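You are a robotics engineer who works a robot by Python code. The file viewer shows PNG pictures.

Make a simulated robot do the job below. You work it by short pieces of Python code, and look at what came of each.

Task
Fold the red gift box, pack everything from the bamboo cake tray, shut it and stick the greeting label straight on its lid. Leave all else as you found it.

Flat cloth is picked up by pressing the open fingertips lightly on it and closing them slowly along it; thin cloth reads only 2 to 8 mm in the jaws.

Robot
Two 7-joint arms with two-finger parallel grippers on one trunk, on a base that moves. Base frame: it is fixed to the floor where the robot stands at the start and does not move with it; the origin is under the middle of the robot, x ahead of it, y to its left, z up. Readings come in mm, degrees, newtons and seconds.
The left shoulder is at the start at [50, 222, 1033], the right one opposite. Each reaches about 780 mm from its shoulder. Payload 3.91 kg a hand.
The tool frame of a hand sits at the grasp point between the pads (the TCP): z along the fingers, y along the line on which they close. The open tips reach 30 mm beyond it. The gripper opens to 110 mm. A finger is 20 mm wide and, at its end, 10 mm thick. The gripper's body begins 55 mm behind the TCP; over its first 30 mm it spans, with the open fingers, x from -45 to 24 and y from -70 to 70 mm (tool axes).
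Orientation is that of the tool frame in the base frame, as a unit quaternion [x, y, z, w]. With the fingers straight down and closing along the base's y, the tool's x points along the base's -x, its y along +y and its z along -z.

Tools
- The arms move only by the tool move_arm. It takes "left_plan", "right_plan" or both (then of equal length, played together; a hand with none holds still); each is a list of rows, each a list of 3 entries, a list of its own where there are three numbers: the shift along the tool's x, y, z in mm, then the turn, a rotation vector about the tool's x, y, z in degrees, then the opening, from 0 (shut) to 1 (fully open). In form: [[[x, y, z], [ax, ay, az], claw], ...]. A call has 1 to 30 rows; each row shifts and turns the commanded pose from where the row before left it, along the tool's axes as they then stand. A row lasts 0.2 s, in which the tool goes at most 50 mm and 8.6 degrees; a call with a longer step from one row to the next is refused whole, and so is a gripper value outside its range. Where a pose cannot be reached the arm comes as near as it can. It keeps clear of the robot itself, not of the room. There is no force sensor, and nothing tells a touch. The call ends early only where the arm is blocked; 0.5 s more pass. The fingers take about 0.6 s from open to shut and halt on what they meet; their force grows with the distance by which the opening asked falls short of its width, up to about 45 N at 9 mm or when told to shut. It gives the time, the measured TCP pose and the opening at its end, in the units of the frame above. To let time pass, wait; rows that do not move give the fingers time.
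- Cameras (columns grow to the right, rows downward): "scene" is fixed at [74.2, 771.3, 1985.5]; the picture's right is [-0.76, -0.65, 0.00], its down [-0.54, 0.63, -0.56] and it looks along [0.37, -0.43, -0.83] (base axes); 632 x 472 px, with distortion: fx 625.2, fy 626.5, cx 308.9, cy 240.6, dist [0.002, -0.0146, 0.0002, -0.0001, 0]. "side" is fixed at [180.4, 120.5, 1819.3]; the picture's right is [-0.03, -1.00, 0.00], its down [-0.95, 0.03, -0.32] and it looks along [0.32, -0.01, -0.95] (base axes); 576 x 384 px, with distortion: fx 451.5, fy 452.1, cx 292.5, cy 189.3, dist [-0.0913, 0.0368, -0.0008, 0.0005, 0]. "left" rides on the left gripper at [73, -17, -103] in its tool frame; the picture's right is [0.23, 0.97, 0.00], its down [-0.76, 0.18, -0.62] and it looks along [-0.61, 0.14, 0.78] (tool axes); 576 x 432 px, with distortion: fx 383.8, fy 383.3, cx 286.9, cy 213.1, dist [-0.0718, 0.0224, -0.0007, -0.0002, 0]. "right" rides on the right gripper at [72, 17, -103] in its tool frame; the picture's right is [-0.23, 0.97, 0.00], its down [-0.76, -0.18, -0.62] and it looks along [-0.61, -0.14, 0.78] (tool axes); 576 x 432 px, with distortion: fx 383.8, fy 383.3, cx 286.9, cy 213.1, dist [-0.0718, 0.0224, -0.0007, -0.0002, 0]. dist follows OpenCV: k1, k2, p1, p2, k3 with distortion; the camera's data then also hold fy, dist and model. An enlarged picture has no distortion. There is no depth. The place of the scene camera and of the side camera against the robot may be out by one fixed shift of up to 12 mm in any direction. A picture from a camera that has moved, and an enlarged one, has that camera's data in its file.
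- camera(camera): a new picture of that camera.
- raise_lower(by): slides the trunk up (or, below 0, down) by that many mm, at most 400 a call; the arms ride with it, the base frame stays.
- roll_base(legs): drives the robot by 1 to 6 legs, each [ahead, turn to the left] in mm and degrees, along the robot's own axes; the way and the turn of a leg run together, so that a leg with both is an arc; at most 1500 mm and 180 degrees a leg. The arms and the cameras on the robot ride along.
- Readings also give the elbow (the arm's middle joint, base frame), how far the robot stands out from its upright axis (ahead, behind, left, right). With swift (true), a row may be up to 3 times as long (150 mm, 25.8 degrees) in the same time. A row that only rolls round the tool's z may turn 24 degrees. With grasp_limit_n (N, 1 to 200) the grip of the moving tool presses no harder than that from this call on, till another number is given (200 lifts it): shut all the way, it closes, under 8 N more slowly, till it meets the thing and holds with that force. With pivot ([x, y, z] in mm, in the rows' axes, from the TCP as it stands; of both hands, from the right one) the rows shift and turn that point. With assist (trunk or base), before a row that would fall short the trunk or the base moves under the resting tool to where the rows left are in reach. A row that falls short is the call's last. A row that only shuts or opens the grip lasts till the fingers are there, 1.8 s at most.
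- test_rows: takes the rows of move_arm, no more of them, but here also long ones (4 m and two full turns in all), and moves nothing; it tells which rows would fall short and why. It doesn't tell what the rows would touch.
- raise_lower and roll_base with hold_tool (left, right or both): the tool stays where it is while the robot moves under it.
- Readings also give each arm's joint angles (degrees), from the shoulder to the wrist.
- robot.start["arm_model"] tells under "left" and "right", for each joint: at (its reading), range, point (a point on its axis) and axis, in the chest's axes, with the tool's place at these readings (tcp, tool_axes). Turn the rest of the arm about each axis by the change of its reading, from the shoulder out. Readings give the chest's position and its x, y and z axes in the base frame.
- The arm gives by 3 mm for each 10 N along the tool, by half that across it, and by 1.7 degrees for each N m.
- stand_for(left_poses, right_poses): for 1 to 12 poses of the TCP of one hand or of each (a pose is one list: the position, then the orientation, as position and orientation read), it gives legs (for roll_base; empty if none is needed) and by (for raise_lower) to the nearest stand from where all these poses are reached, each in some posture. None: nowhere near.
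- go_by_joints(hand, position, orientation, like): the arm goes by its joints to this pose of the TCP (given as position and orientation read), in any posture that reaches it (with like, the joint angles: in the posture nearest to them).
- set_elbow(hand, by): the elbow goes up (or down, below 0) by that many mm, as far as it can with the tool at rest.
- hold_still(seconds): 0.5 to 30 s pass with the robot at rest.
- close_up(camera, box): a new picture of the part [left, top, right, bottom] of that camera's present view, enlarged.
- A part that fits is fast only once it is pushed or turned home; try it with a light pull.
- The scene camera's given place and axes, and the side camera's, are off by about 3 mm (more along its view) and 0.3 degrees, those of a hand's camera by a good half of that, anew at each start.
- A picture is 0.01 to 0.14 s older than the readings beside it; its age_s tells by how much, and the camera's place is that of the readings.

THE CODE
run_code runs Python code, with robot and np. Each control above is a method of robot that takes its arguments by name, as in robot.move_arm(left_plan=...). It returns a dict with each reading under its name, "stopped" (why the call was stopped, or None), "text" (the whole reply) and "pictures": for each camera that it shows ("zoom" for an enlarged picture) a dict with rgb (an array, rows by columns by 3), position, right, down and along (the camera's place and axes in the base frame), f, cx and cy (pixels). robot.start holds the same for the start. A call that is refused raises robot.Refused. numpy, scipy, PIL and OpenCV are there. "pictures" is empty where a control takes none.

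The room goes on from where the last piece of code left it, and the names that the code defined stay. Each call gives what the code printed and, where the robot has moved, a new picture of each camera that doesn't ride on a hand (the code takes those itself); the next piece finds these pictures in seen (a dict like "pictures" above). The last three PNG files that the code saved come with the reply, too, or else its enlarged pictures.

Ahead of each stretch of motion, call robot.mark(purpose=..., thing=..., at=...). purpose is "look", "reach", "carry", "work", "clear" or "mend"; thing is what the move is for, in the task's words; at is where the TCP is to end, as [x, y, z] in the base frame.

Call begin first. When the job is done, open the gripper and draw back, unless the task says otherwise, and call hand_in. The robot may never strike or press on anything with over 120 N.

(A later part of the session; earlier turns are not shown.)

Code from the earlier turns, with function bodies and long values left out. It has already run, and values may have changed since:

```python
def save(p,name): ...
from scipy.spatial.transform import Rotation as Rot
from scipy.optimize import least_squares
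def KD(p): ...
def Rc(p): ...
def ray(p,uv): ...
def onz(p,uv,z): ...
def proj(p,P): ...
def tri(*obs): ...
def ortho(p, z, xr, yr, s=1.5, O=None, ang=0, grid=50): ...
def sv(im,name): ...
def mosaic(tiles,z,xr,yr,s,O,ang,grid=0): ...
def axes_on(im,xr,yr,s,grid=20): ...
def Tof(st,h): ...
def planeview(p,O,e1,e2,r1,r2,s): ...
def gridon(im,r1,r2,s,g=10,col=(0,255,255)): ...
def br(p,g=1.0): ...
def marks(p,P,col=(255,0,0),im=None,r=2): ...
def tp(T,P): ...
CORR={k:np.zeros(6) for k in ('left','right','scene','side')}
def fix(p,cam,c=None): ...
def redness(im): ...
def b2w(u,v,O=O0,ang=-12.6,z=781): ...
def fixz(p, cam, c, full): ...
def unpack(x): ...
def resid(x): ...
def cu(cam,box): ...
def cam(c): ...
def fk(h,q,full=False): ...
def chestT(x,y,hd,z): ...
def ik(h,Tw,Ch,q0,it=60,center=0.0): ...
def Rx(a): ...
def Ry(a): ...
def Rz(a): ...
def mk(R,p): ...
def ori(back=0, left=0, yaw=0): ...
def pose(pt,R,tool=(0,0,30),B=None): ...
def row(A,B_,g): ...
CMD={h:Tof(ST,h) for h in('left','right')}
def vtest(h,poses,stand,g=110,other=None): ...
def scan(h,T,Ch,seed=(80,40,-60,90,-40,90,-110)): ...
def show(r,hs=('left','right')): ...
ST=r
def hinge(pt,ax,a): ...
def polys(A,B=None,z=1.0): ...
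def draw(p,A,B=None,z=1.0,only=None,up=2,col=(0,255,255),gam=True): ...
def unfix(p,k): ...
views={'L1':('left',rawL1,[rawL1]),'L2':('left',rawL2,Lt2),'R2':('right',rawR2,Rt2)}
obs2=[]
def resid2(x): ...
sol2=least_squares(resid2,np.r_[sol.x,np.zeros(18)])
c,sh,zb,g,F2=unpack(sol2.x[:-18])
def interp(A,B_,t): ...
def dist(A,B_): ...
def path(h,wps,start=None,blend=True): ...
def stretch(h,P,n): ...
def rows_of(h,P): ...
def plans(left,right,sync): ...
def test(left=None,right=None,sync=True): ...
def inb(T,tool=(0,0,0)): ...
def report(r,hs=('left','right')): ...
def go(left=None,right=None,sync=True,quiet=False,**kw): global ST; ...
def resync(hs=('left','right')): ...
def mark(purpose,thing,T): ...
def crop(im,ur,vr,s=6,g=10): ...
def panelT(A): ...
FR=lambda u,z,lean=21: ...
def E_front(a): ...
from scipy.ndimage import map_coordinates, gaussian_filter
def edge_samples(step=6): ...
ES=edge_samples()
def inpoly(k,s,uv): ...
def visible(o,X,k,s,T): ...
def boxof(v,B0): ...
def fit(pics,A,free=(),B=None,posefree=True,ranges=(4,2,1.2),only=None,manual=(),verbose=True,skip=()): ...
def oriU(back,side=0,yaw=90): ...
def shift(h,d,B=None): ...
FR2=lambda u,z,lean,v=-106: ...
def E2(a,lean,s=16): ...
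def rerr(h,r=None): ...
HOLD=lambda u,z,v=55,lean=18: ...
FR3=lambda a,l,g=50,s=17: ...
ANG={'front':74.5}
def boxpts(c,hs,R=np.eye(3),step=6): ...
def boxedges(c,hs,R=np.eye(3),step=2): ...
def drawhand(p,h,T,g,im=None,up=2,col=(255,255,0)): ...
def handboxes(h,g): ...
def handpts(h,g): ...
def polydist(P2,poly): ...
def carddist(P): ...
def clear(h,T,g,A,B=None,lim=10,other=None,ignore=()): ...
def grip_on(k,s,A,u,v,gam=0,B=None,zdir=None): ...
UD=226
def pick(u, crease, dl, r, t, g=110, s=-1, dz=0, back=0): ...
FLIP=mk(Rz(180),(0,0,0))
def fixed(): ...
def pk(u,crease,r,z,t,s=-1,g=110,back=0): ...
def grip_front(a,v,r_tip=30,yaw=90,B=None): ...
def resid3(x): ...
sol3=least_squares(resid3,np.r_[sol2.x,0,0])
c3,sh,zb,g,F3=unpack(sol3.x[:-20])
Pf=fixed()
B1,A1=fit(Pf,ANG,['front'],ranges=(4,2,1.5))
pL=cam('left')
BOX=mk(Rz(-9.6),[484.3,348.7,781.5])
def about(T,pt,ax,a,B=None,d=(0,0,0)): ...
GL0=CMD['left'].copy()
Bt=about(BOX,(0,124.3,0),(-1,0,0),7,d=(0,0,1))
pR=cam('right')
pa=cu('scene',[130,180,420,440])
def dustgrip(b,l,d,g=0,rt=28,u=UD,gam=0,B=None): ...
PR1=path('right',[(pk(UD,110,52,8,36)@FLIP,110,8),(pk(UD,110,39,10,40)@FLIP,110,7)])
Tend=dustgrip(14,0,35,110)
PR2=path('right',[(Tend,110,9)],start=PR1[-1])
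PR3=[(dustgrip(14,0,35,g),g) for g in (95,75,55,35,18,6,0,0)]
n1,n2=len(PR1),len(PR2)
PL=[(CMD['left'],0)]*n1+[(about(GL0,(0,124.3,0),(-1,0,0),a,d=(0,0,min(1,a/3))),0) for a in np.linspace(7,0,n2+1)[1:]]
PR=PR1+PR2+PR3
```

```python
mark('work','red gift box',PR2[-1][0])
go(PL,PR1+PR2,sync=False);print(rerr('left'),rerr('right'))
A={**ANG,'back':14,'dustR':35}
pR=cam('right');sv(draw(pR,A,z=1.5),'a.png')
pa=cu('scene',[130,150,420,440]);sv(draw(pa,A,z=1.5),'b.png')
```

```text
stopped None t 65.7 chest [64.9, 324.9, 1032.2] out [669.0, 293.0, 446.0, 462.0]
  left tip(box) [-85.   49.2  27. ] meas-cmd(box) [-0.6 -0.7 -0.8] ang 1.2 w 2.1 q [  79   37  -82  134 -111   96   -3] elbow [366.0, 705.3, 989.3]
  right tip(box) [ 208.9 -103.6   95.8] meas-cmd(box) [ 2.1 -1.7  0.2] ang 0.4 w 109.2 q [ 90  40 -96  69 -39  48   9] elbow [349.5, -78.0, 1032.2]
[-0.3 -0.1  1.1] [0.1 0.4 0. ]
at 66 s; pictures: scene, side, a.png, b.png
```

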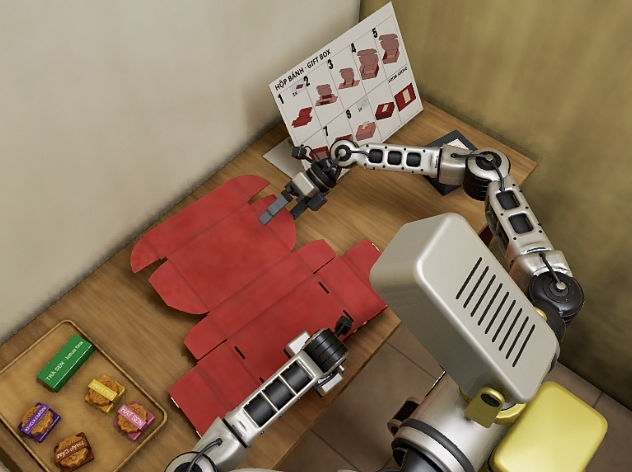

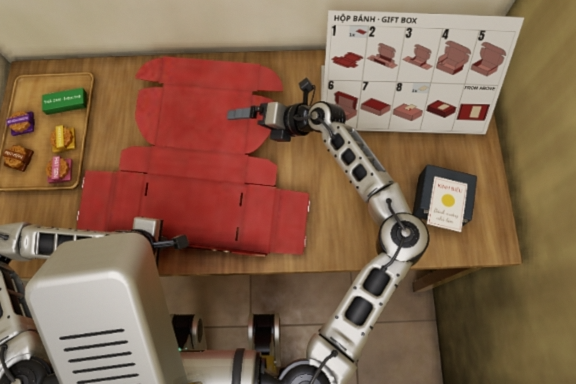

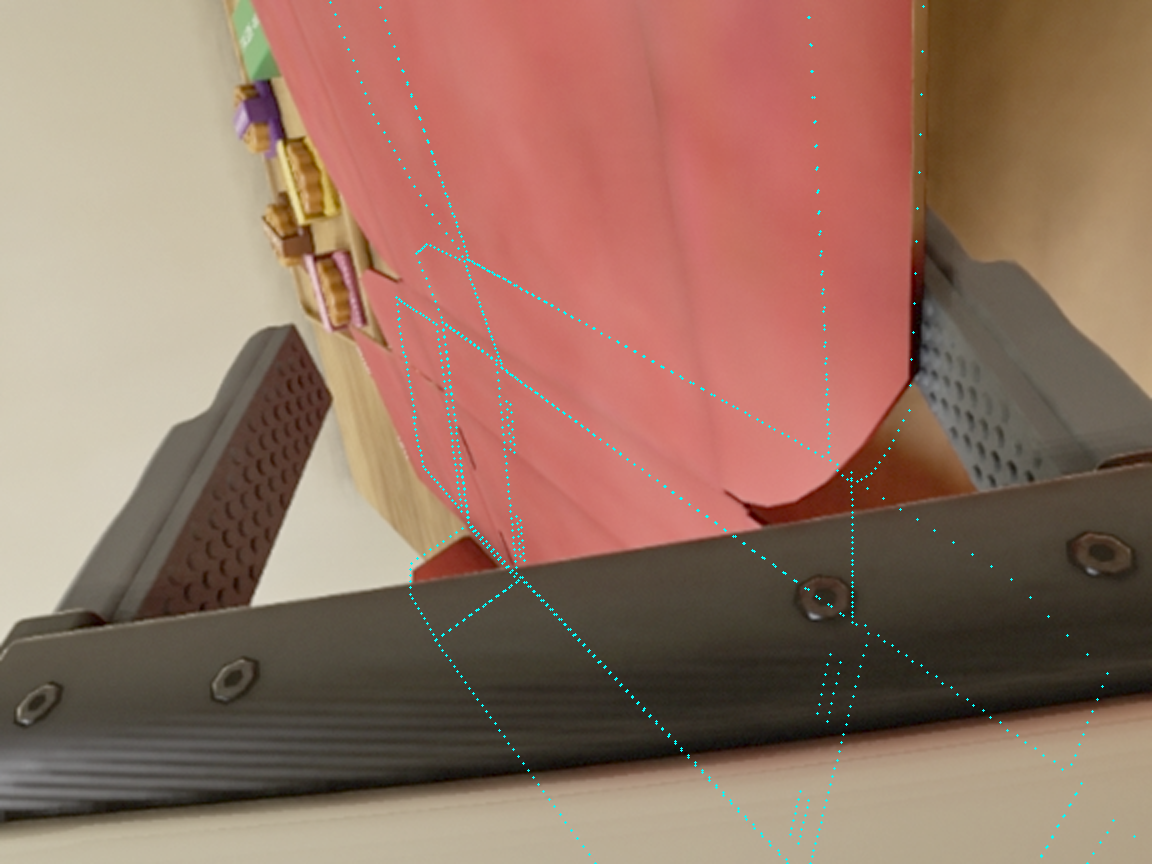

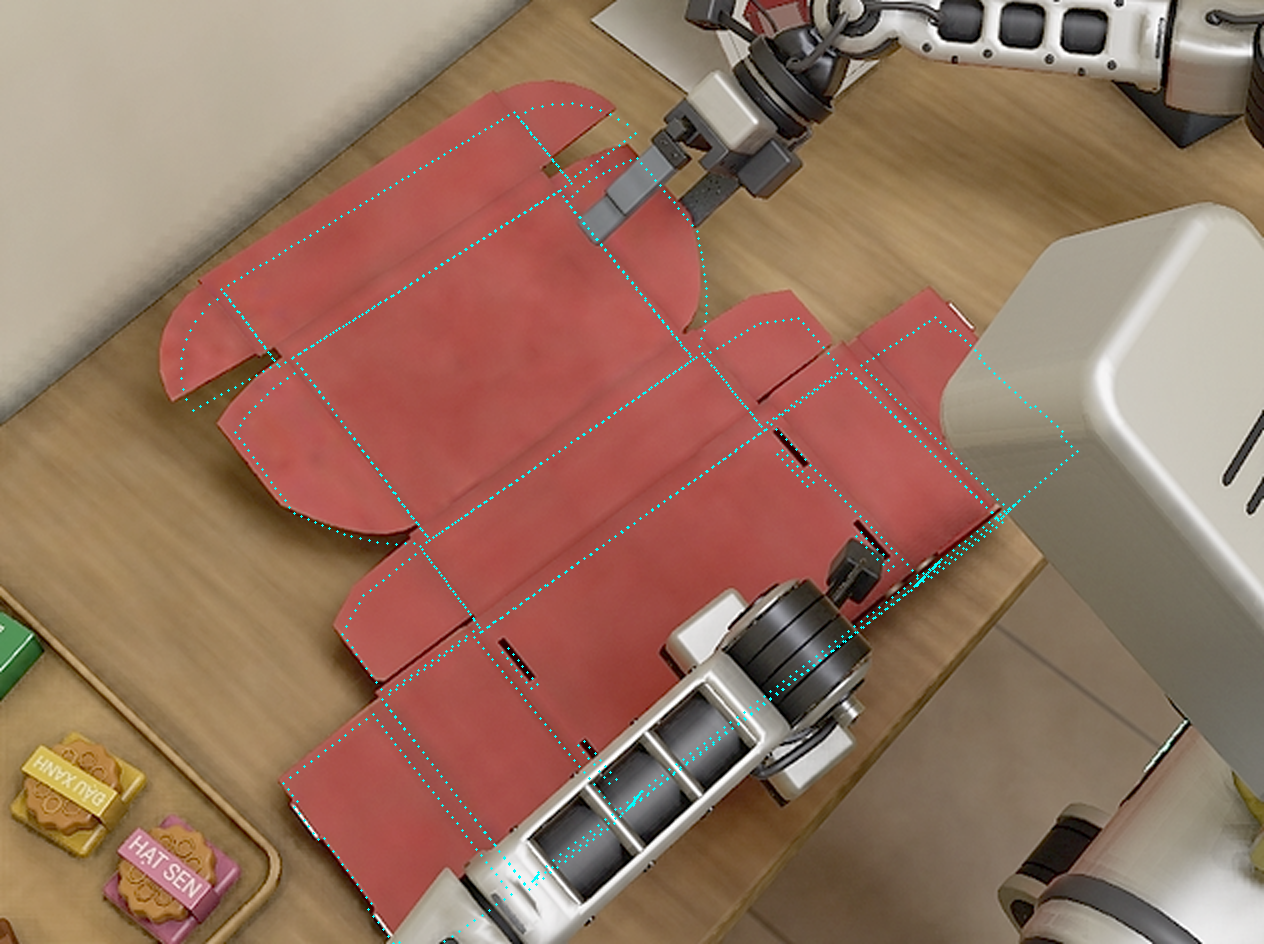

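```python
def box6(v,B0): return B0@mk(Rot.from_rotvec(np.radians(v[3:6])).as_matrix(),v[:3])
def collect(pics,RG,RR,A,B,rg,only=None,skip=()):
    T={kk:B@M_ for kk,M_ in panelT(A).items()};O=[]
    for ip,p in enumerate(pics):
        h,w=RG[ip].shape;o=np.array(p['position']);Rm=Rc(p)
        for k,s,u,v,nu,nv in ES:
            if (only and k not in only and (k,s) not in only) or k in skip or (k,s) in skip: continue
            M_=T[k,s];X=tp(M_,(u,v,.75));d=o-X;cs=M_[:3,2]@d/np.linalg.norm(d)
            if abs(cs)<0.12: continue
            z=1.5 if cs>0 else 0.;X=tp(M_,(u,v,z));Xc=Rm@(X-o)
            if Xc[2]<30 or np.hypot(Xc[0],Xc[1])>1.1*Xc[2]: continue
            uv=proj(p,[X,tp(M_,(u-nv,v+nu,z)),tp(M_,(u+nu,v+nv,z))])
            if not(4<uv[0,0]<w-5 and 4<uv[0,1]<h-5): continue
            t=uv[1]-uv[0];t/=np.linalg.norm(t);n=np.array([t[1],-t[0]]);n*=np.sign(n@(uv[2]-uv[0]))
            ppm=p['f']/Xc[2];R_=max(2.0,rg*ppm)
            if not visible(o,X,k,s,T): continue
            ss=np.arange(-R_-3,R_+3.01,0.25);Q=uv[0]+ss[:,None]*n
            pr=sum(map_coordinates(RG[ip],[(Q+j*t)[:,1],(Q+j*t)[:,0]],order=1,mode='nearest') for j in(-1.5,0,1.5))/3
            rr=map_coordinates(RR[ip],[Q[:,1],Q[:,0]],order=1,mode='nearest')
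            gd=pr[:-8]-pr[8:];gd[:8]=0;gd[-8:]=0;i=int(np.argmax(gd));ii=max(i-4,0)
            if gd[i]<10 or pr[ii]<0.5*rr[ii] or pr[ii]<30 or i<=8 or i>=len(gd)-9: continue
            O.append((ip,k,s,(u,v,z),uv[0]+ss[i+4]*n,n,ppm))
    return O
def fit(pics,A,free=(),B=None,dof=(0,1,5),ranges=(4,2,1.2),only=None,manual=(),verbose=True,skip=(),prior=0.01):
    B=(BOX if B is None else B).copy();A=dict(A);free=list(free);dof=list(dof);nd=len(dof)
    RG=[gaussian_filter(p['rgb'][...,0].astype(float)-p['rgb'][...,1],0.7) for p in pics]
    RR=[gaussian_filter(p['rgb'][...,0].astype(float),0.7) for p in pics]
    for rg in ([0] if manual else [])+list(ranges):
        O=collect(pics,RG,RR,A,B,rg,only,skip) if rg else []
        G={}
        for i,ob in enumerate(O): G.setdefault(ob[:3],[]).append(i)
        G={k:(np.array(I),np.array([O[i][3] for i in I]),np.array([O[i][4] for i in I]),np.array([O[i][5] for i in I]),np.array([O[i][6] for i in I])) for k,I in G.items()}
        def un(x):
            v=np.zeros(6);v[dof]=x[:nd];Ax=dict(A);Ax.update(zip(free,x[nd:]));return box6(v,B),Ax
        def res(x):
            Bx,Ax=un(x);Tx=panelT(Ax);r=np.zeros(len(O))
            for (ip,k,s),(I,X,uv,n,ppm) in G.items(): r[I]=np.sum((proj(pics[ip],tp(Bx@Tx[k,s],X))-uv)*n,1)/ppm
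            m=[]
            for p,k,s,(u,v),px in manual:
                X=tp(Bx@Tx[k,s],(u,s*v,.75));m+=list((proj(p,X)[0]-px)*((X-p['position'])@p['along'])/p['f'])
            return np.r_[r,m,x[:nd]*0.02,(x[nd:]-np.array([A.get(f,0.) for f in free]))*prior]
        so=least_squares(res,np.r_[np.zeros(nd),[A.get(f,0.) for f in free]],loss='cauchy' if rg else 'linear',f_scale=max(0.3,rg/5))
        B,A=un(so.x)
    if verbose:
        cnt={}
        for ob,r_ in zip(O,so.fun):
            if abs(r_)<0.8: nm=ob[1]+('L' if ob[2]>0 else 'R');cnt[nm]=cnt.get(nm,0)+1
        e=Rot.from_matrix(B[:3,:3]).as_euler('ZYX',degrees=True)
        print('pose',B[:3,3],'yaw %.2f pitch %.1f roll %.1f'%tuple(e),{f:round(float(A[f]),1) for f in free},'n',len(O),'med %.2f'%(np.median(np.abs(so.fun[:len(O)])) if O else 0),cnt)
        if manual: print('  manual res',so.fun[len(O):len(O)+2*len(manual)])
    return B,A
pb=cu('side',[70,45,330,270]);sv(draw(pb,A,z=1.5),'a.png')
h_=lambda x,y:np.array([x/2-.5,y/2-.5])
man=[(pa,'tear',1,(308,183.2),h_(172,401)),(pa,'tear',-1,(308,183.2),h_(614,108)),(pa,'tuck',1,(370.5,121.3),h_(203,281)),(pa,'tuck',-1,(370.5,121.3),h_(497,92)),(pa,'bear',1,(127.7,190),h_(334,627)),(pa,'bear',-1,(127.7,190),h_(792,292)),(pa,'inner',1,(71,270.7),h_(279,781)),(pa,'inner',-1,(71,270.7),h_(930,288)),(pa,'dust',1,(279.7,169.8),h_(218,424)),(pa,'slot1',1,(56.5,114.4),h_(502,641)),(pa,'slot1',-1,(56.5,114.4),h_(778,432)),(pa,'slot2',-1,(-24.6,114.4),h_(857,523)),(pa,'slot2',1,(-24.6,114.4),h_(582,742))]
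B1,A1=fit([pa,pb]+fixed(),{**ANG,'back':5,'dustR':8},['back','lid','tuck','dustR','outerR','outerL'],dof=range(6),manual=man,ranges=(6,3,1.5),skip=['front','fear'])
sv(draw(pR,A1,B1,z=1.5),'b.png')
print(tp(np.linalg.inv(BOX)@B1,[[-76.7,124,0],[-76.7,-124,0],[76.7,124,0],[76.7,-124,0]]))
```

```text
pose [483.9 350.7 800.2] yaw -7.78 pitch -12.2 roll -0.7 {'back': 1.8, 'lid': -0.8, 'tuck': -0.6, 'dustR': 3.0, 'outerR': 0.0, 'outerL': 1.7} n 1143 med 0.30 {'bearL': 98, 'bearR': 105, 'dustL': 105, 'dustR': 81, 'tuckL': 60, 'tuckR': 54, 'tearL': 70, 'tearR': 77, 'outerL': 36, 'outerR': 28, 'stripL': 3, 'stripR': 5, 'innerL': 69, 'innerR': 82, 'slot1L': 61, 'slot1R': 50, 'slot2L': 17, 'slot2R': 44}
  manual res [ 1.   1.5  2.6  0.3 -2.6 -0.9 -2.7 -0.7 -0.5 -0.3 -1.  -1.2 -0.7 -0.6 -0.1 -1.  -0.5  0.2 -0.4 -0.2 -1.8 -0.7 -0.9 -0.3  0.5 -0.2]
[[ -79.3  123.4    1. ]
 [ -72.1 -124.5    3.9]
 [  70.5  128.2   33.4]
 [  77.8 -119.7   36.3]]
at 66 s; pictures: a.png, b.png
```

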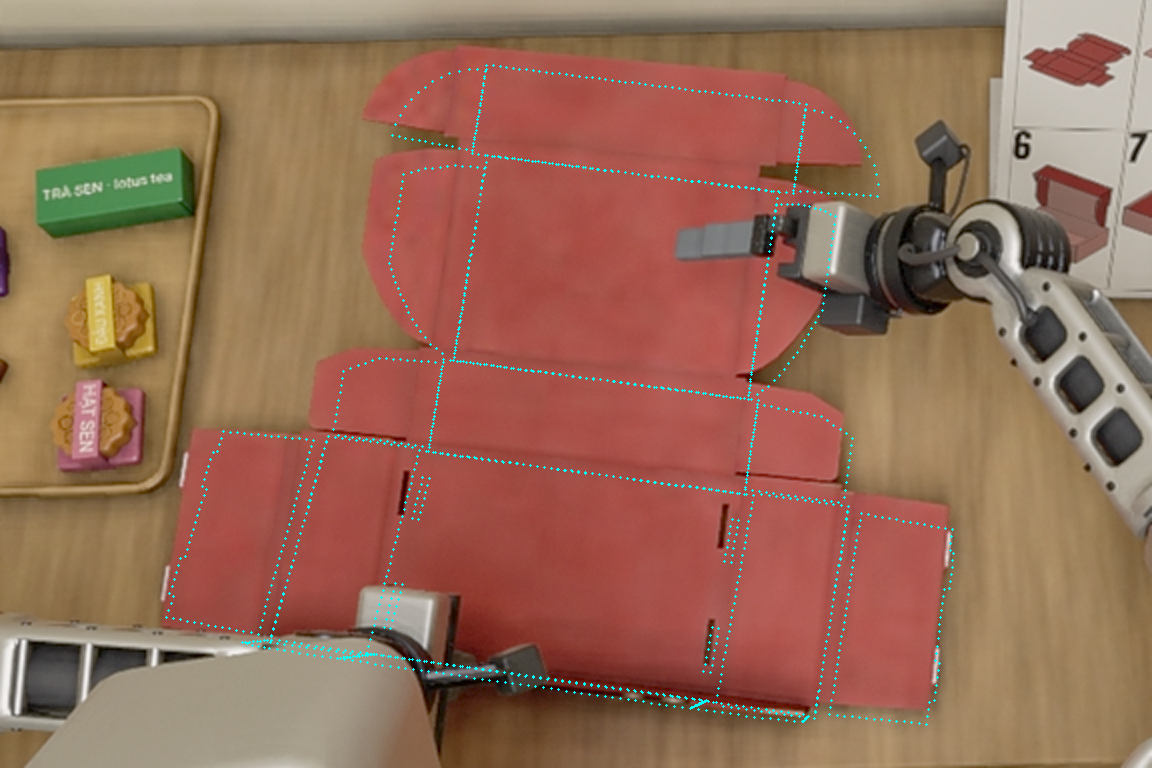

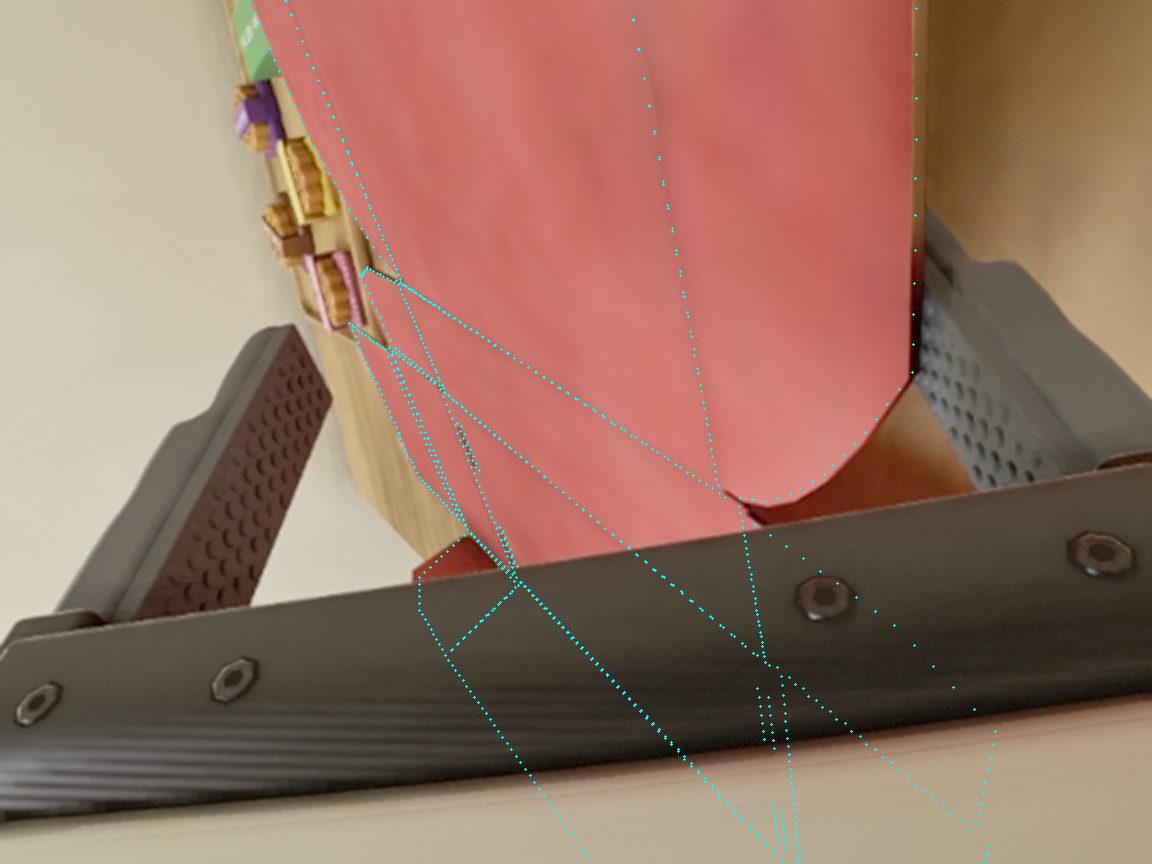

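```python
mark('reach','red gift box',PR3[-1][0])
go(None,PR3);print(rerr('left'),rerr('right'))
pR=cam('right');pa=cu('scene',[130,150,420,440]);pb=cu('side',[70,45,330,270])
Bg=about(BOX,(-76.7,0,0),(0,-1,0),4);A={**ANG,'back':6,'dustR':35}
sv(draw(pR,A,Bg,z=1.5),'a.png');sv(draw(pa,A,Bg,z=1.5),'b.png')
B1,A1=fit([pa,pb]+fixed(),A,['back','lid','tuck','dustR','outerR','outerL'],B=Bg,dof=range(6),ranges=(12,8,5,3,1.5),skip=['front','fear'])
print(tp(np.linalg.inv(BOX)@B1,[[-76.7,124,0],[-76.7,-124,0],[76.7,124,0],[76.7,-124,0]]))
sv(draw(pR,A1,B1,z=1.5),'a.png');sv(draw(pa,A1,B1,z=1.5),'b.png')
```

```text
stopped None t 67.4 chest [65.1, 325.1, 1038.3] out [673.0, 293.0, 447.0, 460.0]
  left tip(box) [-82.9  43.8  27.3] meas-cmd(box) [ 1.1 -5.7 -0.6] ang 1.2 w 2.1 q [  78   37  -83  134 -113   94   -4] elbow [364.7, 708.3, 991.8]
  right tip(box) [ 215.  -130.4   52.5] meas-cmd(box) [-2.5  2.3 -0.1] ang 0.9 w 3.0 q [ 83  40 -94  63 -36  50  -1] elbow [347.3, -76.9, 1006.4]
[-0.9 -0.7 -0.1] [0.7 0.6 0.1]
pose [484.8 345.  793.3] yaw -9.73 pitch -5.9 roll -1.1 {'back': 2.5, 'lid': 1.5, 'tuck': -0.4, 'dustR': 30.6, 'outerR': -0.0, 'outerL': 1.7} n 1236 med 0.25 {'bearL': 108, 'bearR': 103, 'dustL': 120, 'dustR': 73, 'tuckL': 63, 'tuckR': 77, 'tearL': 85, 'tearR': 80, 'outerL': 41, 'outerR': 27, 'stripL': 4, 'stripR': 5, 'innerL': 76, 'innerR': 81, 'slot1L': 62, 'slot1R': 47, 'slot2L': 26, 'slot2R': 48}
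[[ -74.7  120.5    1.5]
 [ -75.7 -127.4    6.4]
 [  77.9  120.2   17.2]
 [  76.9 -127.7   22. ]]
at 67 s; pictures: scene, side, a.png, b.png
```

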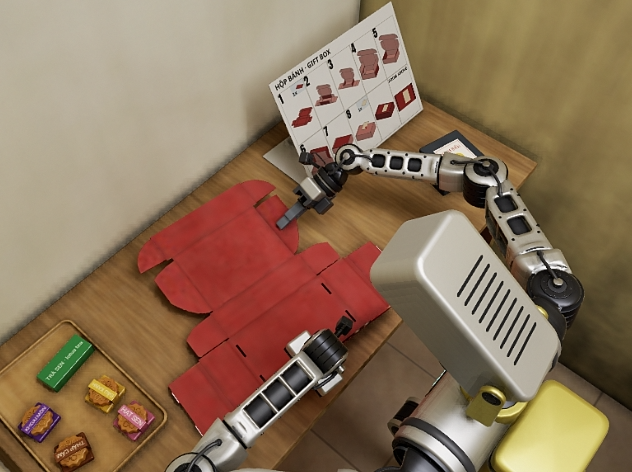

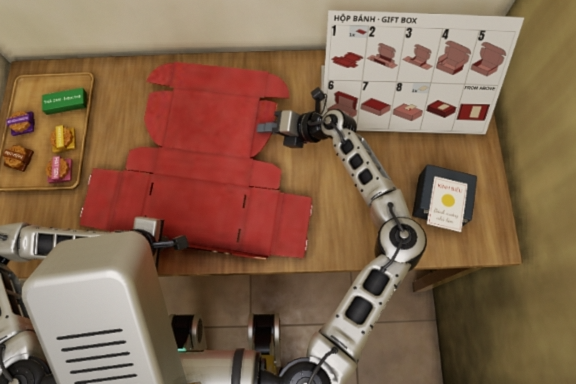

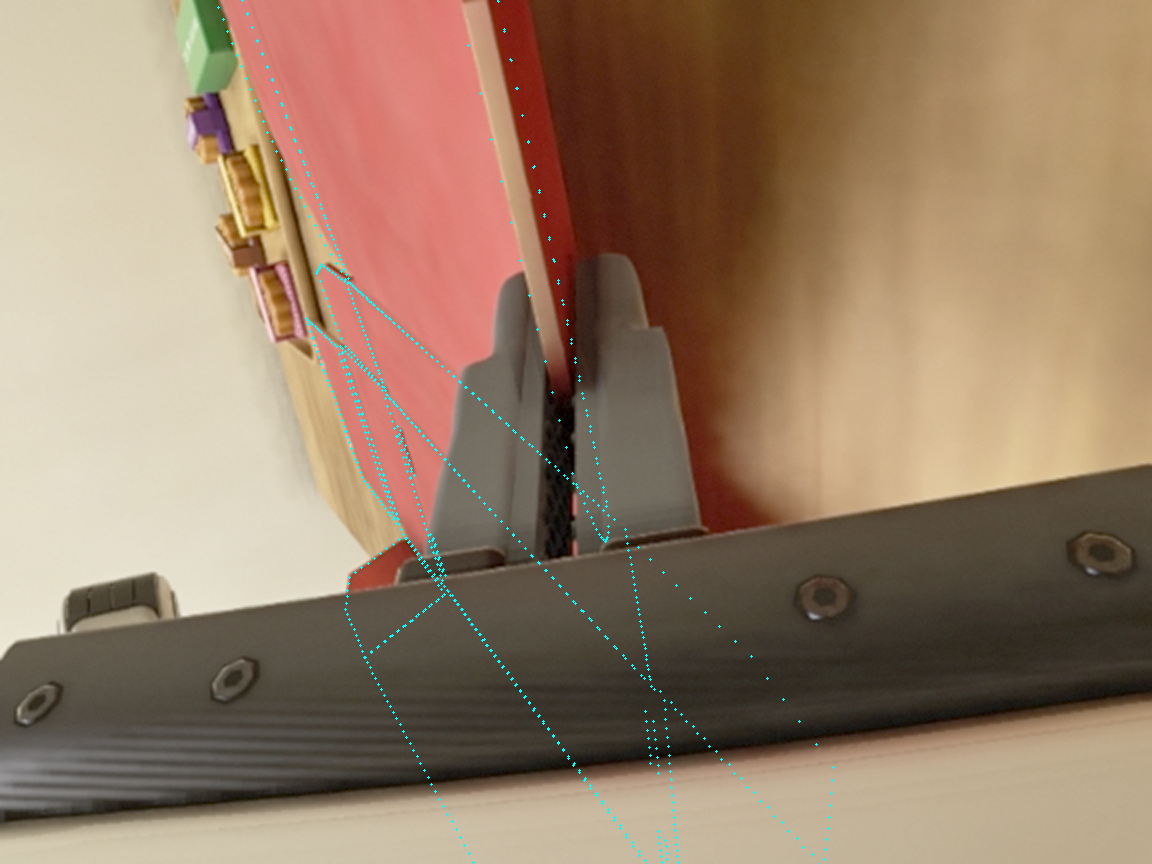

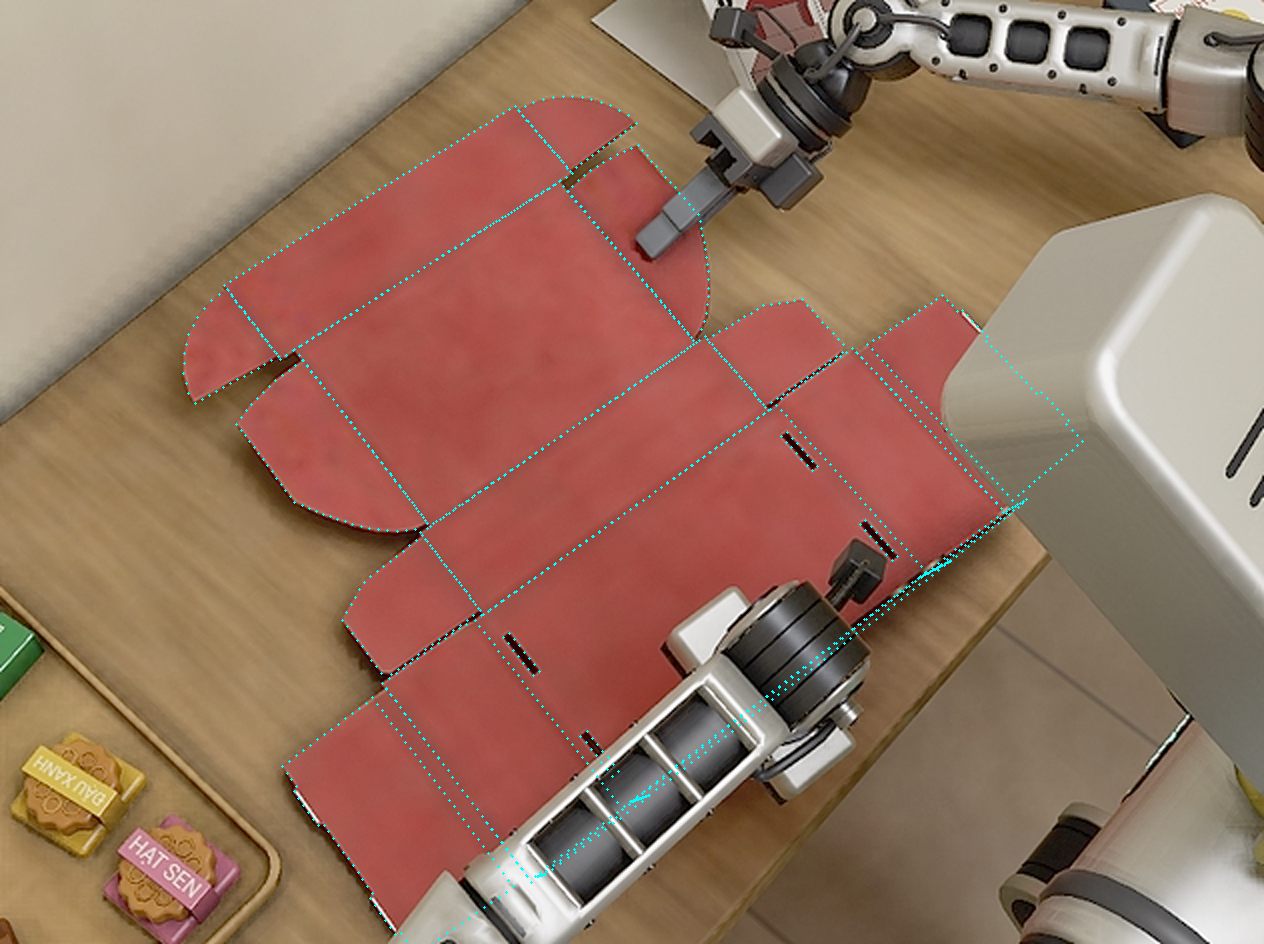

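```python
Gm=np.linalg.inv(B1@panelT(A1)['dust',-1])@Tof(ST,'right')
tipf=tp(Gm,(0,0,30));gam=np.degrees(np.arctan2(Gm[0,2],Gm[1,2]));print(tipf,gam,Gm[:3,:3].round(2).tolist())
ug,rg_=tipf[0],-tipf[1]-110
DG=lambda b,l,d,pitch=0:dustgrip(b,l,d,0,rg_,ug,gam,B=about(BOX,(-76.7,0,0),(0,-1,0),pitch))
print('now vs cmd',inb(DG(2.5,1.5,32,5.9),(0,0,30)),inb(CMD['right'],(0,0,30)),dist(DG(2.5,1.5,32,5.9),CMD['right']))
S1=[(7,2,32,4.5),(13,2,32,3),(20,2,31,1.5),(27,2,30,0.4),(34,2,30,0),(41,2,29,0),(48,2,28,0),(55,1,27,0)]
PR=[(DG(*a),0) for a in S1]
S2=[(62,1,26),(69,0,25),(76,0,25),(83,0,25),(90,-1,25),(97,-4,25),(104,-9,25),(111,-15,25),(118,-21,25),(124,-27,25),(129,-32,25),(133,-36,25),(136,-39,25)]
print(test(None,PR+[(DG(*a),0) for a in S2]))
for a in S1[::2]+S2[::3]: print(a,clear('right',DG(*a),1.5,{**ANG,'back':a[0],'lid':a[1],'dustR':a[2]},lim=20,other=('left',CMD['left'],2),ignore=[('tip','dustR'),('fin','dustR'),('tip','lidR')]),clear('left',CMD['left'],2,{**ANG,'back':a[0],'lid':a[1],'dustR':a[2]},lim=20,ignore=[('','front')]))
```

```text
[ 217.9 -128.1   -1.4] 1.9265035291296722 [[1.0, 0.05, 0.03], [-0.03, -0.05, 1.0], [0.05, -1.0, -0.04]]
now vs cmd [ 213.6 -125.3   48.5] [ 217.7 -132.9   52.5] (np.float64(9.275956939854936), np.float64(4.560208349565168))
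21 rows: every row is in reach
(7, 2, 32, 4.5) {} {}
(20, 2, 31, 1.5) {} {}
(34, 2, 30, 0) {} {}
(48, 2, 28, 0) {} {}
(62, 1, 26) {} {}
(83, 0, 25) {} {}
(104, -9, 25) {} {}
(124, -27, 25) {} {}
(136, -39, 25) {} {}
at 67 s; pictures: scene, side
```

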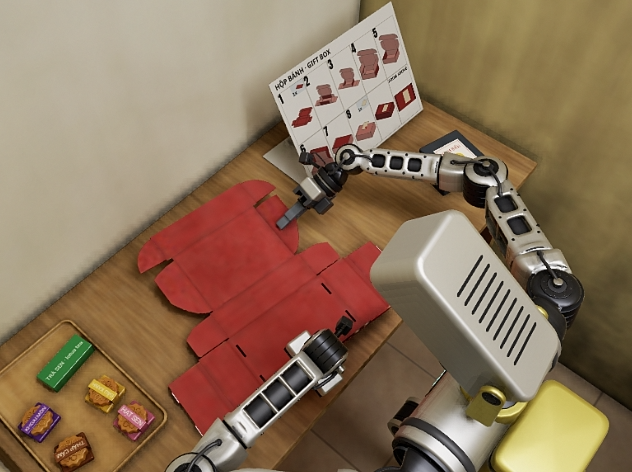

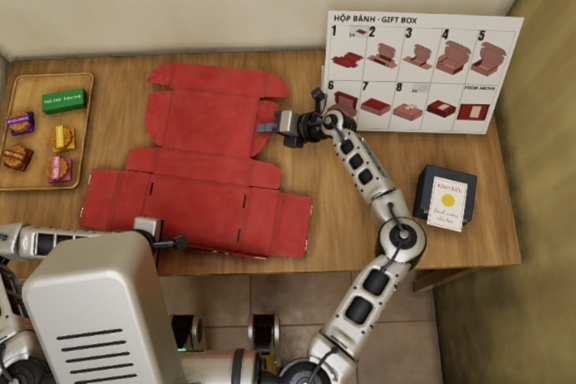

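```python
mark('work','red gift box',PR[-1][0])
go(None,PR);print(rerr('left'),rerr('right'))
def wide(): return [cu('scene',[130,130,420,440]),cu('side',[70,45,330,270])]
def fixed():
    return [cu('scene',[200,290,400,440]),cu('scene',[130,185,330,335]),cu('side',[140,65,320,185]),cu('scene',[150,320,290,440]),cu('side',[140,160,320,280])]
W=wide();A={**ANG,'back':55,'lid':1,'dustR':27}
B1,A1=fit(W+fixed(),A,['back','lid','tuck','dustR'],dof=range(6),ranges=(12,8,5,3,1.5),skip=['front','fear'])
print(tp(np.linalg.inv(BOX)@B1,[[-76.7,124,0],[-76.7,-124,0],[76.7,124,0],[76.7,-124,0]]))
Gm=np.linalg.inv(B1@panelT(A1)['dust',-1])@Tof(ST,'right');print(tp(Gm,(0,0,30)),np.degrees(np.arctan2(Gm[0,2],Gm[1,2])))
sv(draw(W[0],A1,B1,z=1.5),'a.png')
```

```text
stopped None t 69.4 chest [64.9, 325.2, 1038.3] out [562.0, 293.0, 446.0, 539.0]
  left tip(box) [-86.7  48.1  24.9] meas-cmd(box) [-1.9 -1.8 -2.8] ang 0.9 w 2.1 q [  79   37  -83  134 -111   95   -4] elbow [365.0, 707.7, 990.9]
  right tip(box) [ 152.9 -129.4  123.2] meas-cmd(box) [ 2.6 -3.1  1.4] ang 1.0 w 2.6 q [ 68  61 -78 103 -42  17 -32] elbow [259.2, -149.4, 981.9]
[ 0.3  0.8 -0.3] [-0.1 -0.5 -0.8]
pose [479.2 348.5 787.7] yaw -10.31 pitch -4.1 roll 0.0 {'back': 39.2, 'lid': 13.5, 'tuck': 0.5, 'dustR': 28.6} n 1083 med 0.27 {'bearR': 83, 'bearL': 103, 'dustL': 80, 'dustR': 82, 'tuckL': 63, 'tuckR': 64, 'tearL': 68, 'tearR': 72, 'outerL': 10, 'stripL': 3, 'stripR': 5, 'innerL': 52, 'innerR': 81, 'slot1L': 60, 'slot1R': 52, 'slot2L': 16, 'slot2R': 43, 'outerR': 7}
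[[ -80.   123.9    0.8]
 [ -83.  -124.1    0.7]
 [  73.   122.    11.8]
 [  70.  -126.    11.7]]
[ 216.8 -127.8   -0.7] 1.8406418569608778
at 69 s; pictures: scene, side, a.png
```

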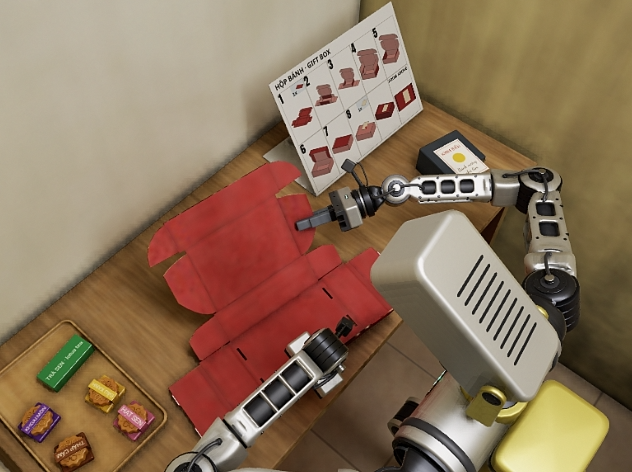

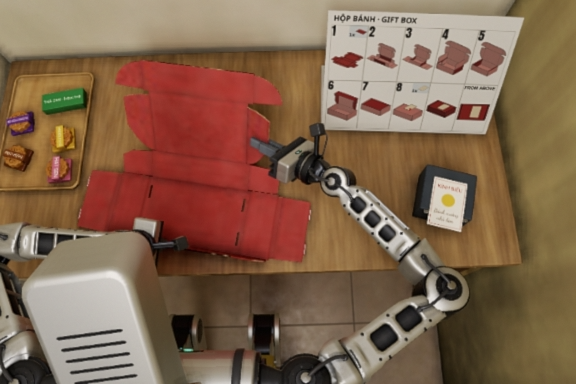

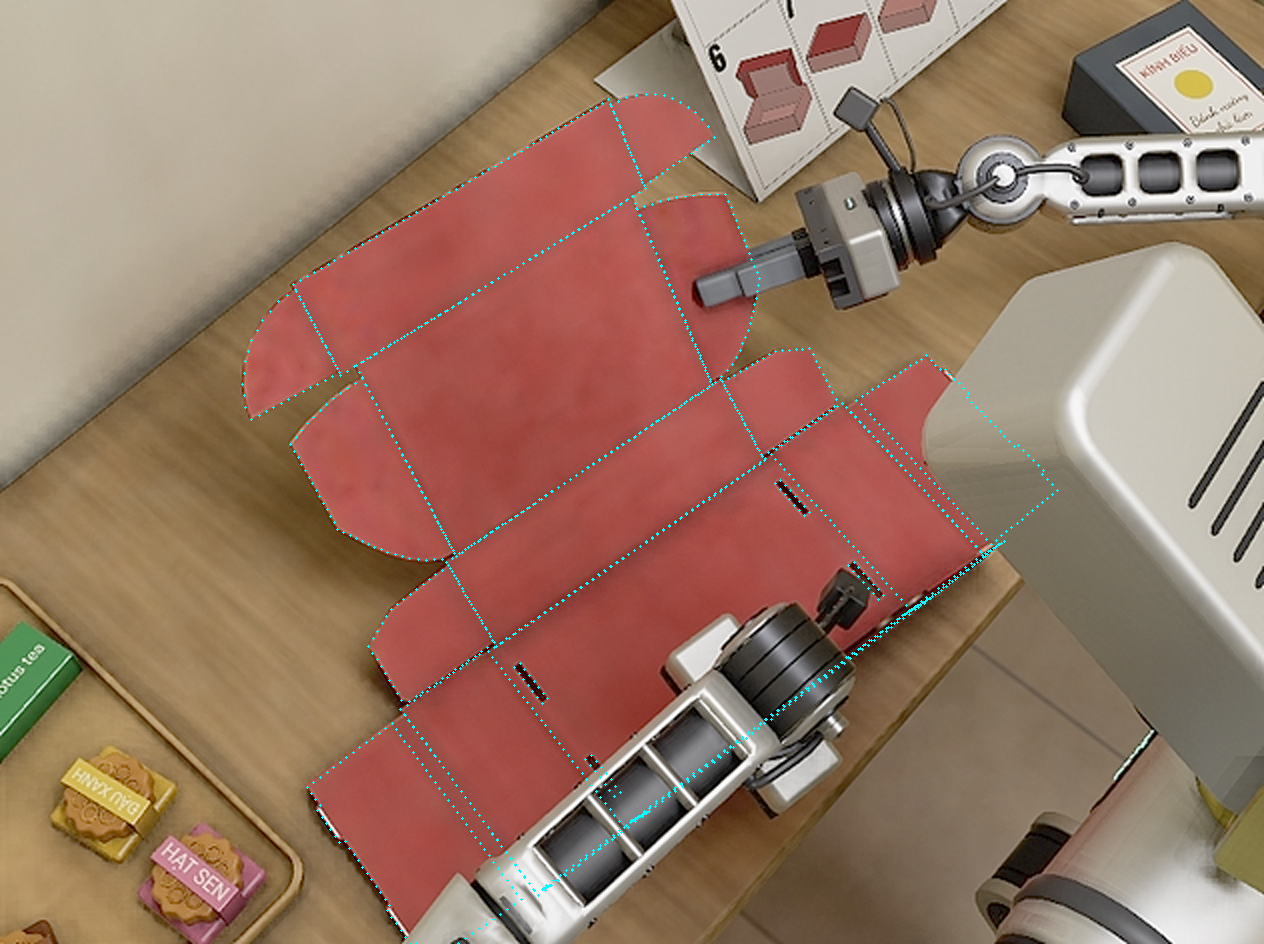

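```python
def DG2(b,l,d,du=0,dz=0):
    T=DG(b,l,d);T[:3,3]+=BOX[:3,:3]@np.array([du,0,dz]);return T
S2=[(62,1,26,-1,-1),(69,0,25,-2,-2),(76,0,25,-3,-2),(83,-1,25,-4,-2),(90,-3,25,-5,-2),(97,-7,25,-5,-2),(104,-12,25,-5,-2),(111,-18,25,-5,-2),(118,-24,25,-5,-2),(123,-29,25,-5,-2)]
PR=[(DG2(*a),0) for a in S2]
print(test(None,PR))
mark('work','red gift box',PR[-1][0])
go(None,PR);print(rerr('left'),rerr('right'))
W=wide();A={**ANG,'back':120,'lid':-26,'dustR':25};Bg=BOX@mk(np.eye(3),(-5,0,0))
def state(A,free,Bg=None,pics=None,dof=range(6),ranges=(10,6,3,1.5),skip=('front','fear')):
    B1,A1=fit(pics,A,free,B=Bg,dof=dof,ranges=ranges,skip=skip)
    print(tp(np.linalg.inv(BOX)@B1,[[-76.7,124,0],[-76.7,-124,0],[76.7,124,0],[76.7,-124,0]]).round(1).tolist());return B1,A1
B1,A1=state(A,['back','lid','tuck','dustR'],Bg,W+fixed())
sv(draw(W[0],A1,B1,z=.75),'a.png');sv(draw(W[1],A1,B1,z=.75),'b.png')
```

```text
10 rows: every row is in reach
stopped None t 72.0 chest [64.6, 325.3, 1038.4] out [434.0, 293.0, 446.0, 549.0]
  left tip(box) [-87.2  48.4  26.2] meas-cmd(box) [-2.5 -1.5 -1.5] ang 0.6 w 2.1 q [  79   37  -83  134 -112   95   -4] elbow [367.7, 701.8, 992.7]
  right tip(box) [  25.5 -127.4  133.1] meas-cmd(box) [ 3.9 -0.9  4.9] ang 2.2 w 3.4 q [  6  60 -26 128 -41  11 -88] elbow [143.6, -153.7, 884.8]
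[ 0.2  0.5 -0.3] [-0.9 -1.8 -0.7]
pose [480.5 348.2 782.3] yaw -10.32 pitch 0.1 roll 0.1 {'back': 113.6, 'lid': -12.7, 'tuck': 0.5, 'dustR': 23.7} n 667 med 0.27 {'dustL': 76, 'dustR': 13, 'tuckL': 73, 'tuckR': 71, 'tearL': 32, 'tearR': 23, 'outerL': 2, 'stripL': 2, 'innerL': 55, 'slot1L': 59, 'slot1R': 43, 'slot2L': 16, 'slot2R': 41, 'outerR': 19, 'stripR': 5, 'innerR': 33}
[[-78.8, 123.8, 1.0], [-81.9, -124.1, 0.7], [74.6, 121.9, 0.8], [71.5, -126.1, 0.5]]
at 72 s; pictures: scene, side, a.png, b.png
```

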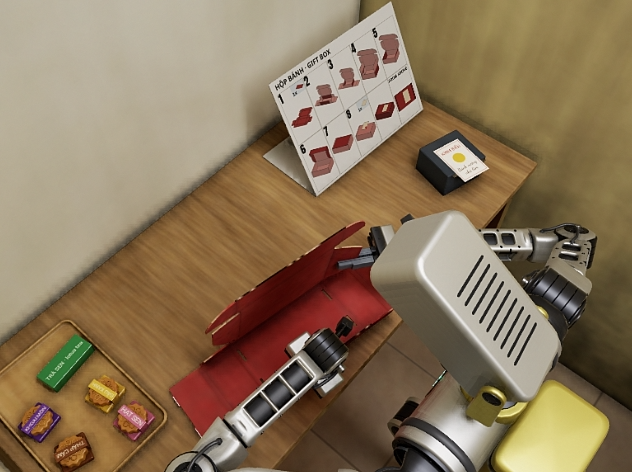

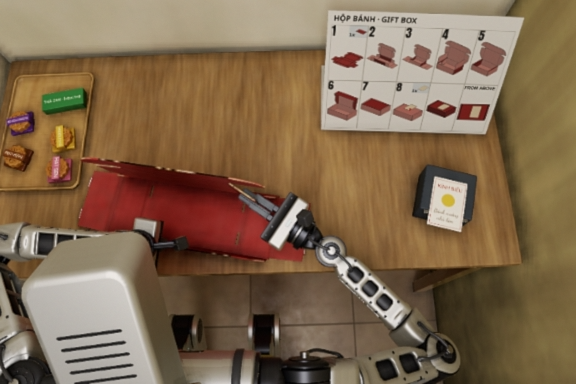

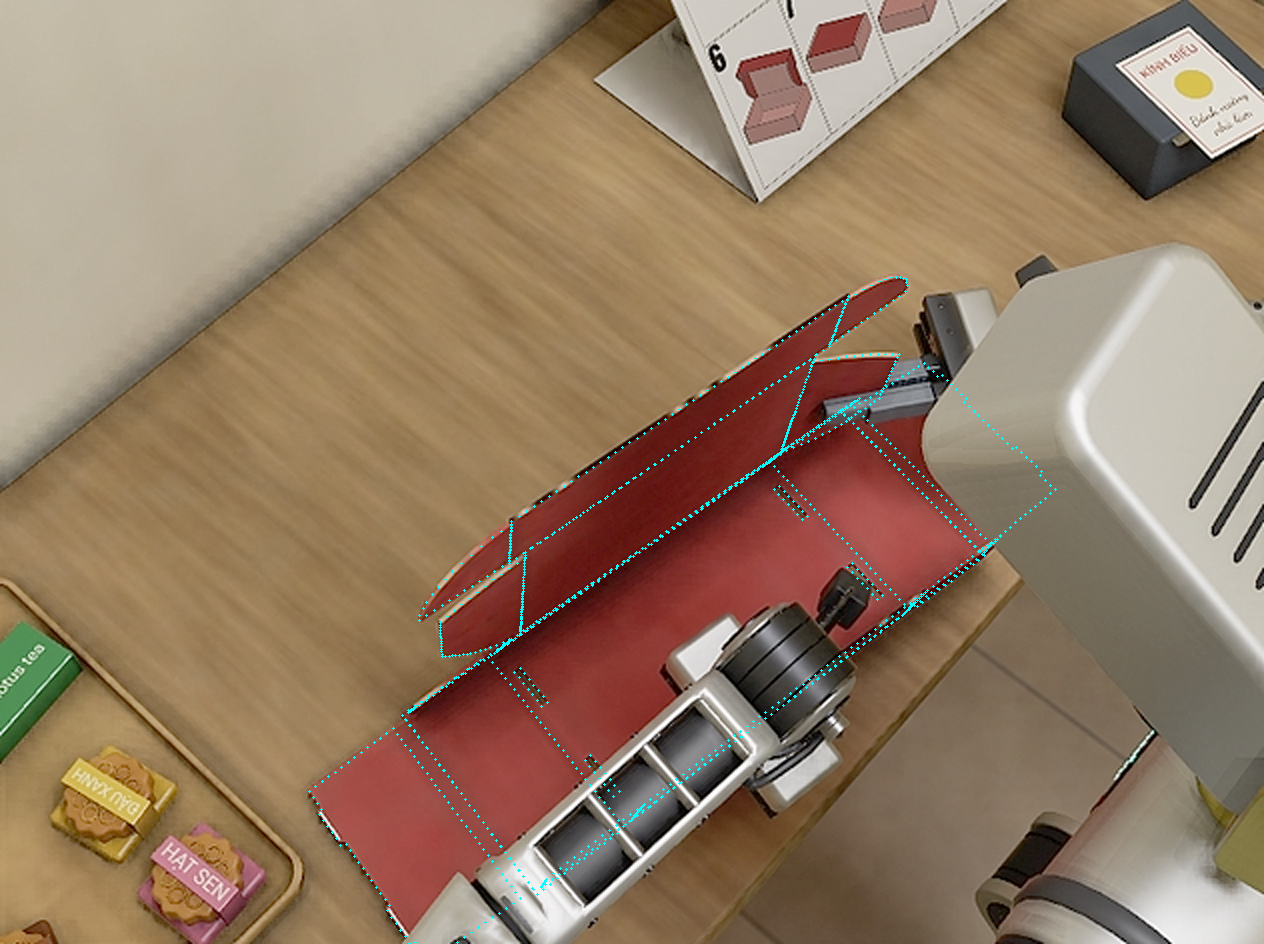

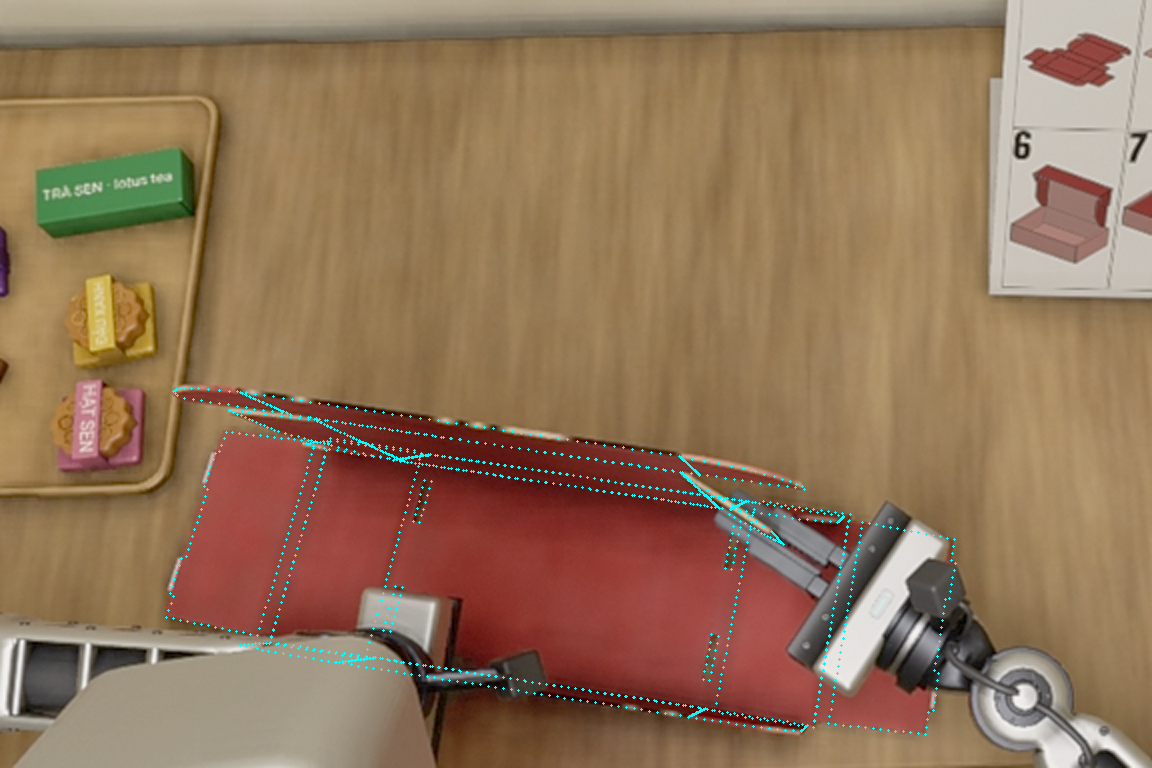

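```python
S3=[(127,-28,22,-5,-2),(131,-26,18,-5,-1.5),(135,-24,14,-4.5,-1),(138,-22,11,-4,-1),(141,-21,9,-4,-1)]
PR=[(DG2(*a),0) for a in S3]
FW=lambda da:about(GL0,(-76.7,0,0.75),(0,1,0),da)
PL=[(FW(da),0) for da in(-2,-4.5,-7,-9,-10)]
print(test(PL,PR))
A={'front':64,'back':137,'lid':-11,'dustR':9};Bg=BOX@mk(np.eye(3),(-4,0,0))
print(clear('left',PL[-1][0],2,A,B=Bg,lim=25,ignore=[('','front'),('tip','')]))
print(clear('right',PR[-1][0],2,A,B=Bg,lim=25,other=('left',PL[-1][0],2),ignore=[('tip','dustR'),('fin','dustR'),('tip','lidR')]))
q=ST['right_joint angles'];Ch=chestT(*ST['chest position'][:2],-0.7,ST['chest position'][2])
for T,g in PR[::2]:
    q,ep,er,Pp=ik('right',T,Ch,q);print(np.round(q),round(ep,1),Pp[3],Pp[5])
```

```text
5 rows: every row is in reach
{'house>lidL': 23.6, 'house>tuckL': 19.7, 'wrist>tuckL': 22.3}
{}
[  1.  56. -21. 126. -41.  19. -93.] 0.0 [ 131.9 -139.2  864.7] [361.9  34.1 885.4]
[  -1.   49.  -15.  121.  -43.   35. -105.] 0.0 [ 124.8 -120.4  840.6] [374.5  21.5 869.9]
[  -1.   47.  -14.  119.  -44.   44. -114.] 0.0 [ 125.2 -113.2  832.8] [381.7  16.1 862.1]
at 72 s; pictures: scene, side
```

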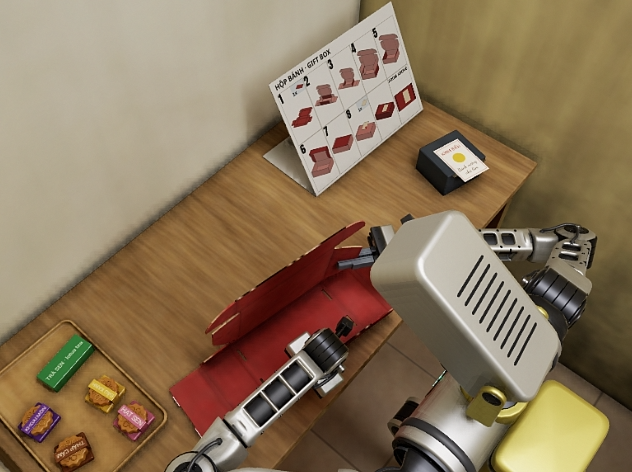

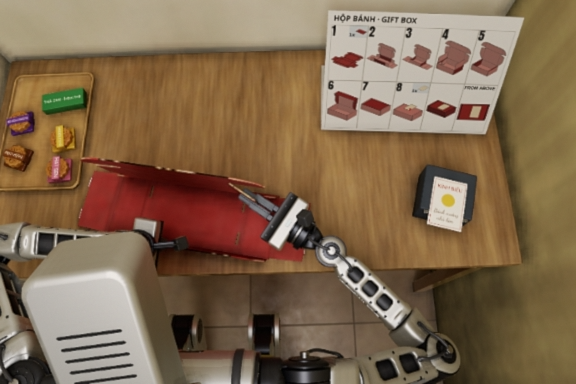

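```python
mark('work','red gift box',PR[-1][0])
go(PL,PR);print(rerr('left'),rerr('right'))
W=wide()
B1,A1=state({'front':64,'back':135,'lid':-11,'dustR':9},['back','lid','dustR'],Bg,W+fixed(),dof=(0,1,5))
sv(draw(W[0],A1,B1,z=.75),'a.png');sv(draw(W[1],A1,B1,z=.75),'b.png')
```

```text
stopped None t 73.4 chest [64.6, 326.5, 1038.2] out [413.0, 293.0, 446.0, 523.0]
  left tip(box) [-91.7  48.   26.1] meas-cmd(box) [-2.4 -2.   0.2] ang 0.7 w 2.1 q [  78   37  -87  142 -125   97    2] elbow [363.7, 709.0, 984.1]
  right tip(box) [ -17.9 -130.1  109.1] meas-cmd(box) [ 1.1 -2.2  5.4] ang 2.5 w 2.4 q [  -1   50  -16  120  -43   40 -116] elbow [127.0, -125.2, 844.5]
[ 0.5  0.5 -0.1] [-1.5 -1.4 -1.4]
pose [480.9 347.9 781.5] yaw -10.23 pitch 0.0 roll 0.0 {'back': 133.4, 'lid': -10.3, 'dustR': 7.9} n 871 med 0.40 {'bearL': 39, 'bearR': 22, 'dustL': 68, 'tuckL': 76, 'tuckR': 68, 'tearL': 53, 'outerL': 47, 'outerR': 41, 'stripR': 7, 'stripL': 4, 'innerL': 61, 'innerR': 56, 'slot2L': 38, 'slot2R': 33, 'dustR': 24, 'tearR': 24}
[[-78.5, 123.5, 0.0], [-81.3, -124.5, 0.0], [74.9, 121.8, 0.0], [72.1, -126.2, 0.0]]
at 73 s; pictures: scene, side, a.png, b.png
```

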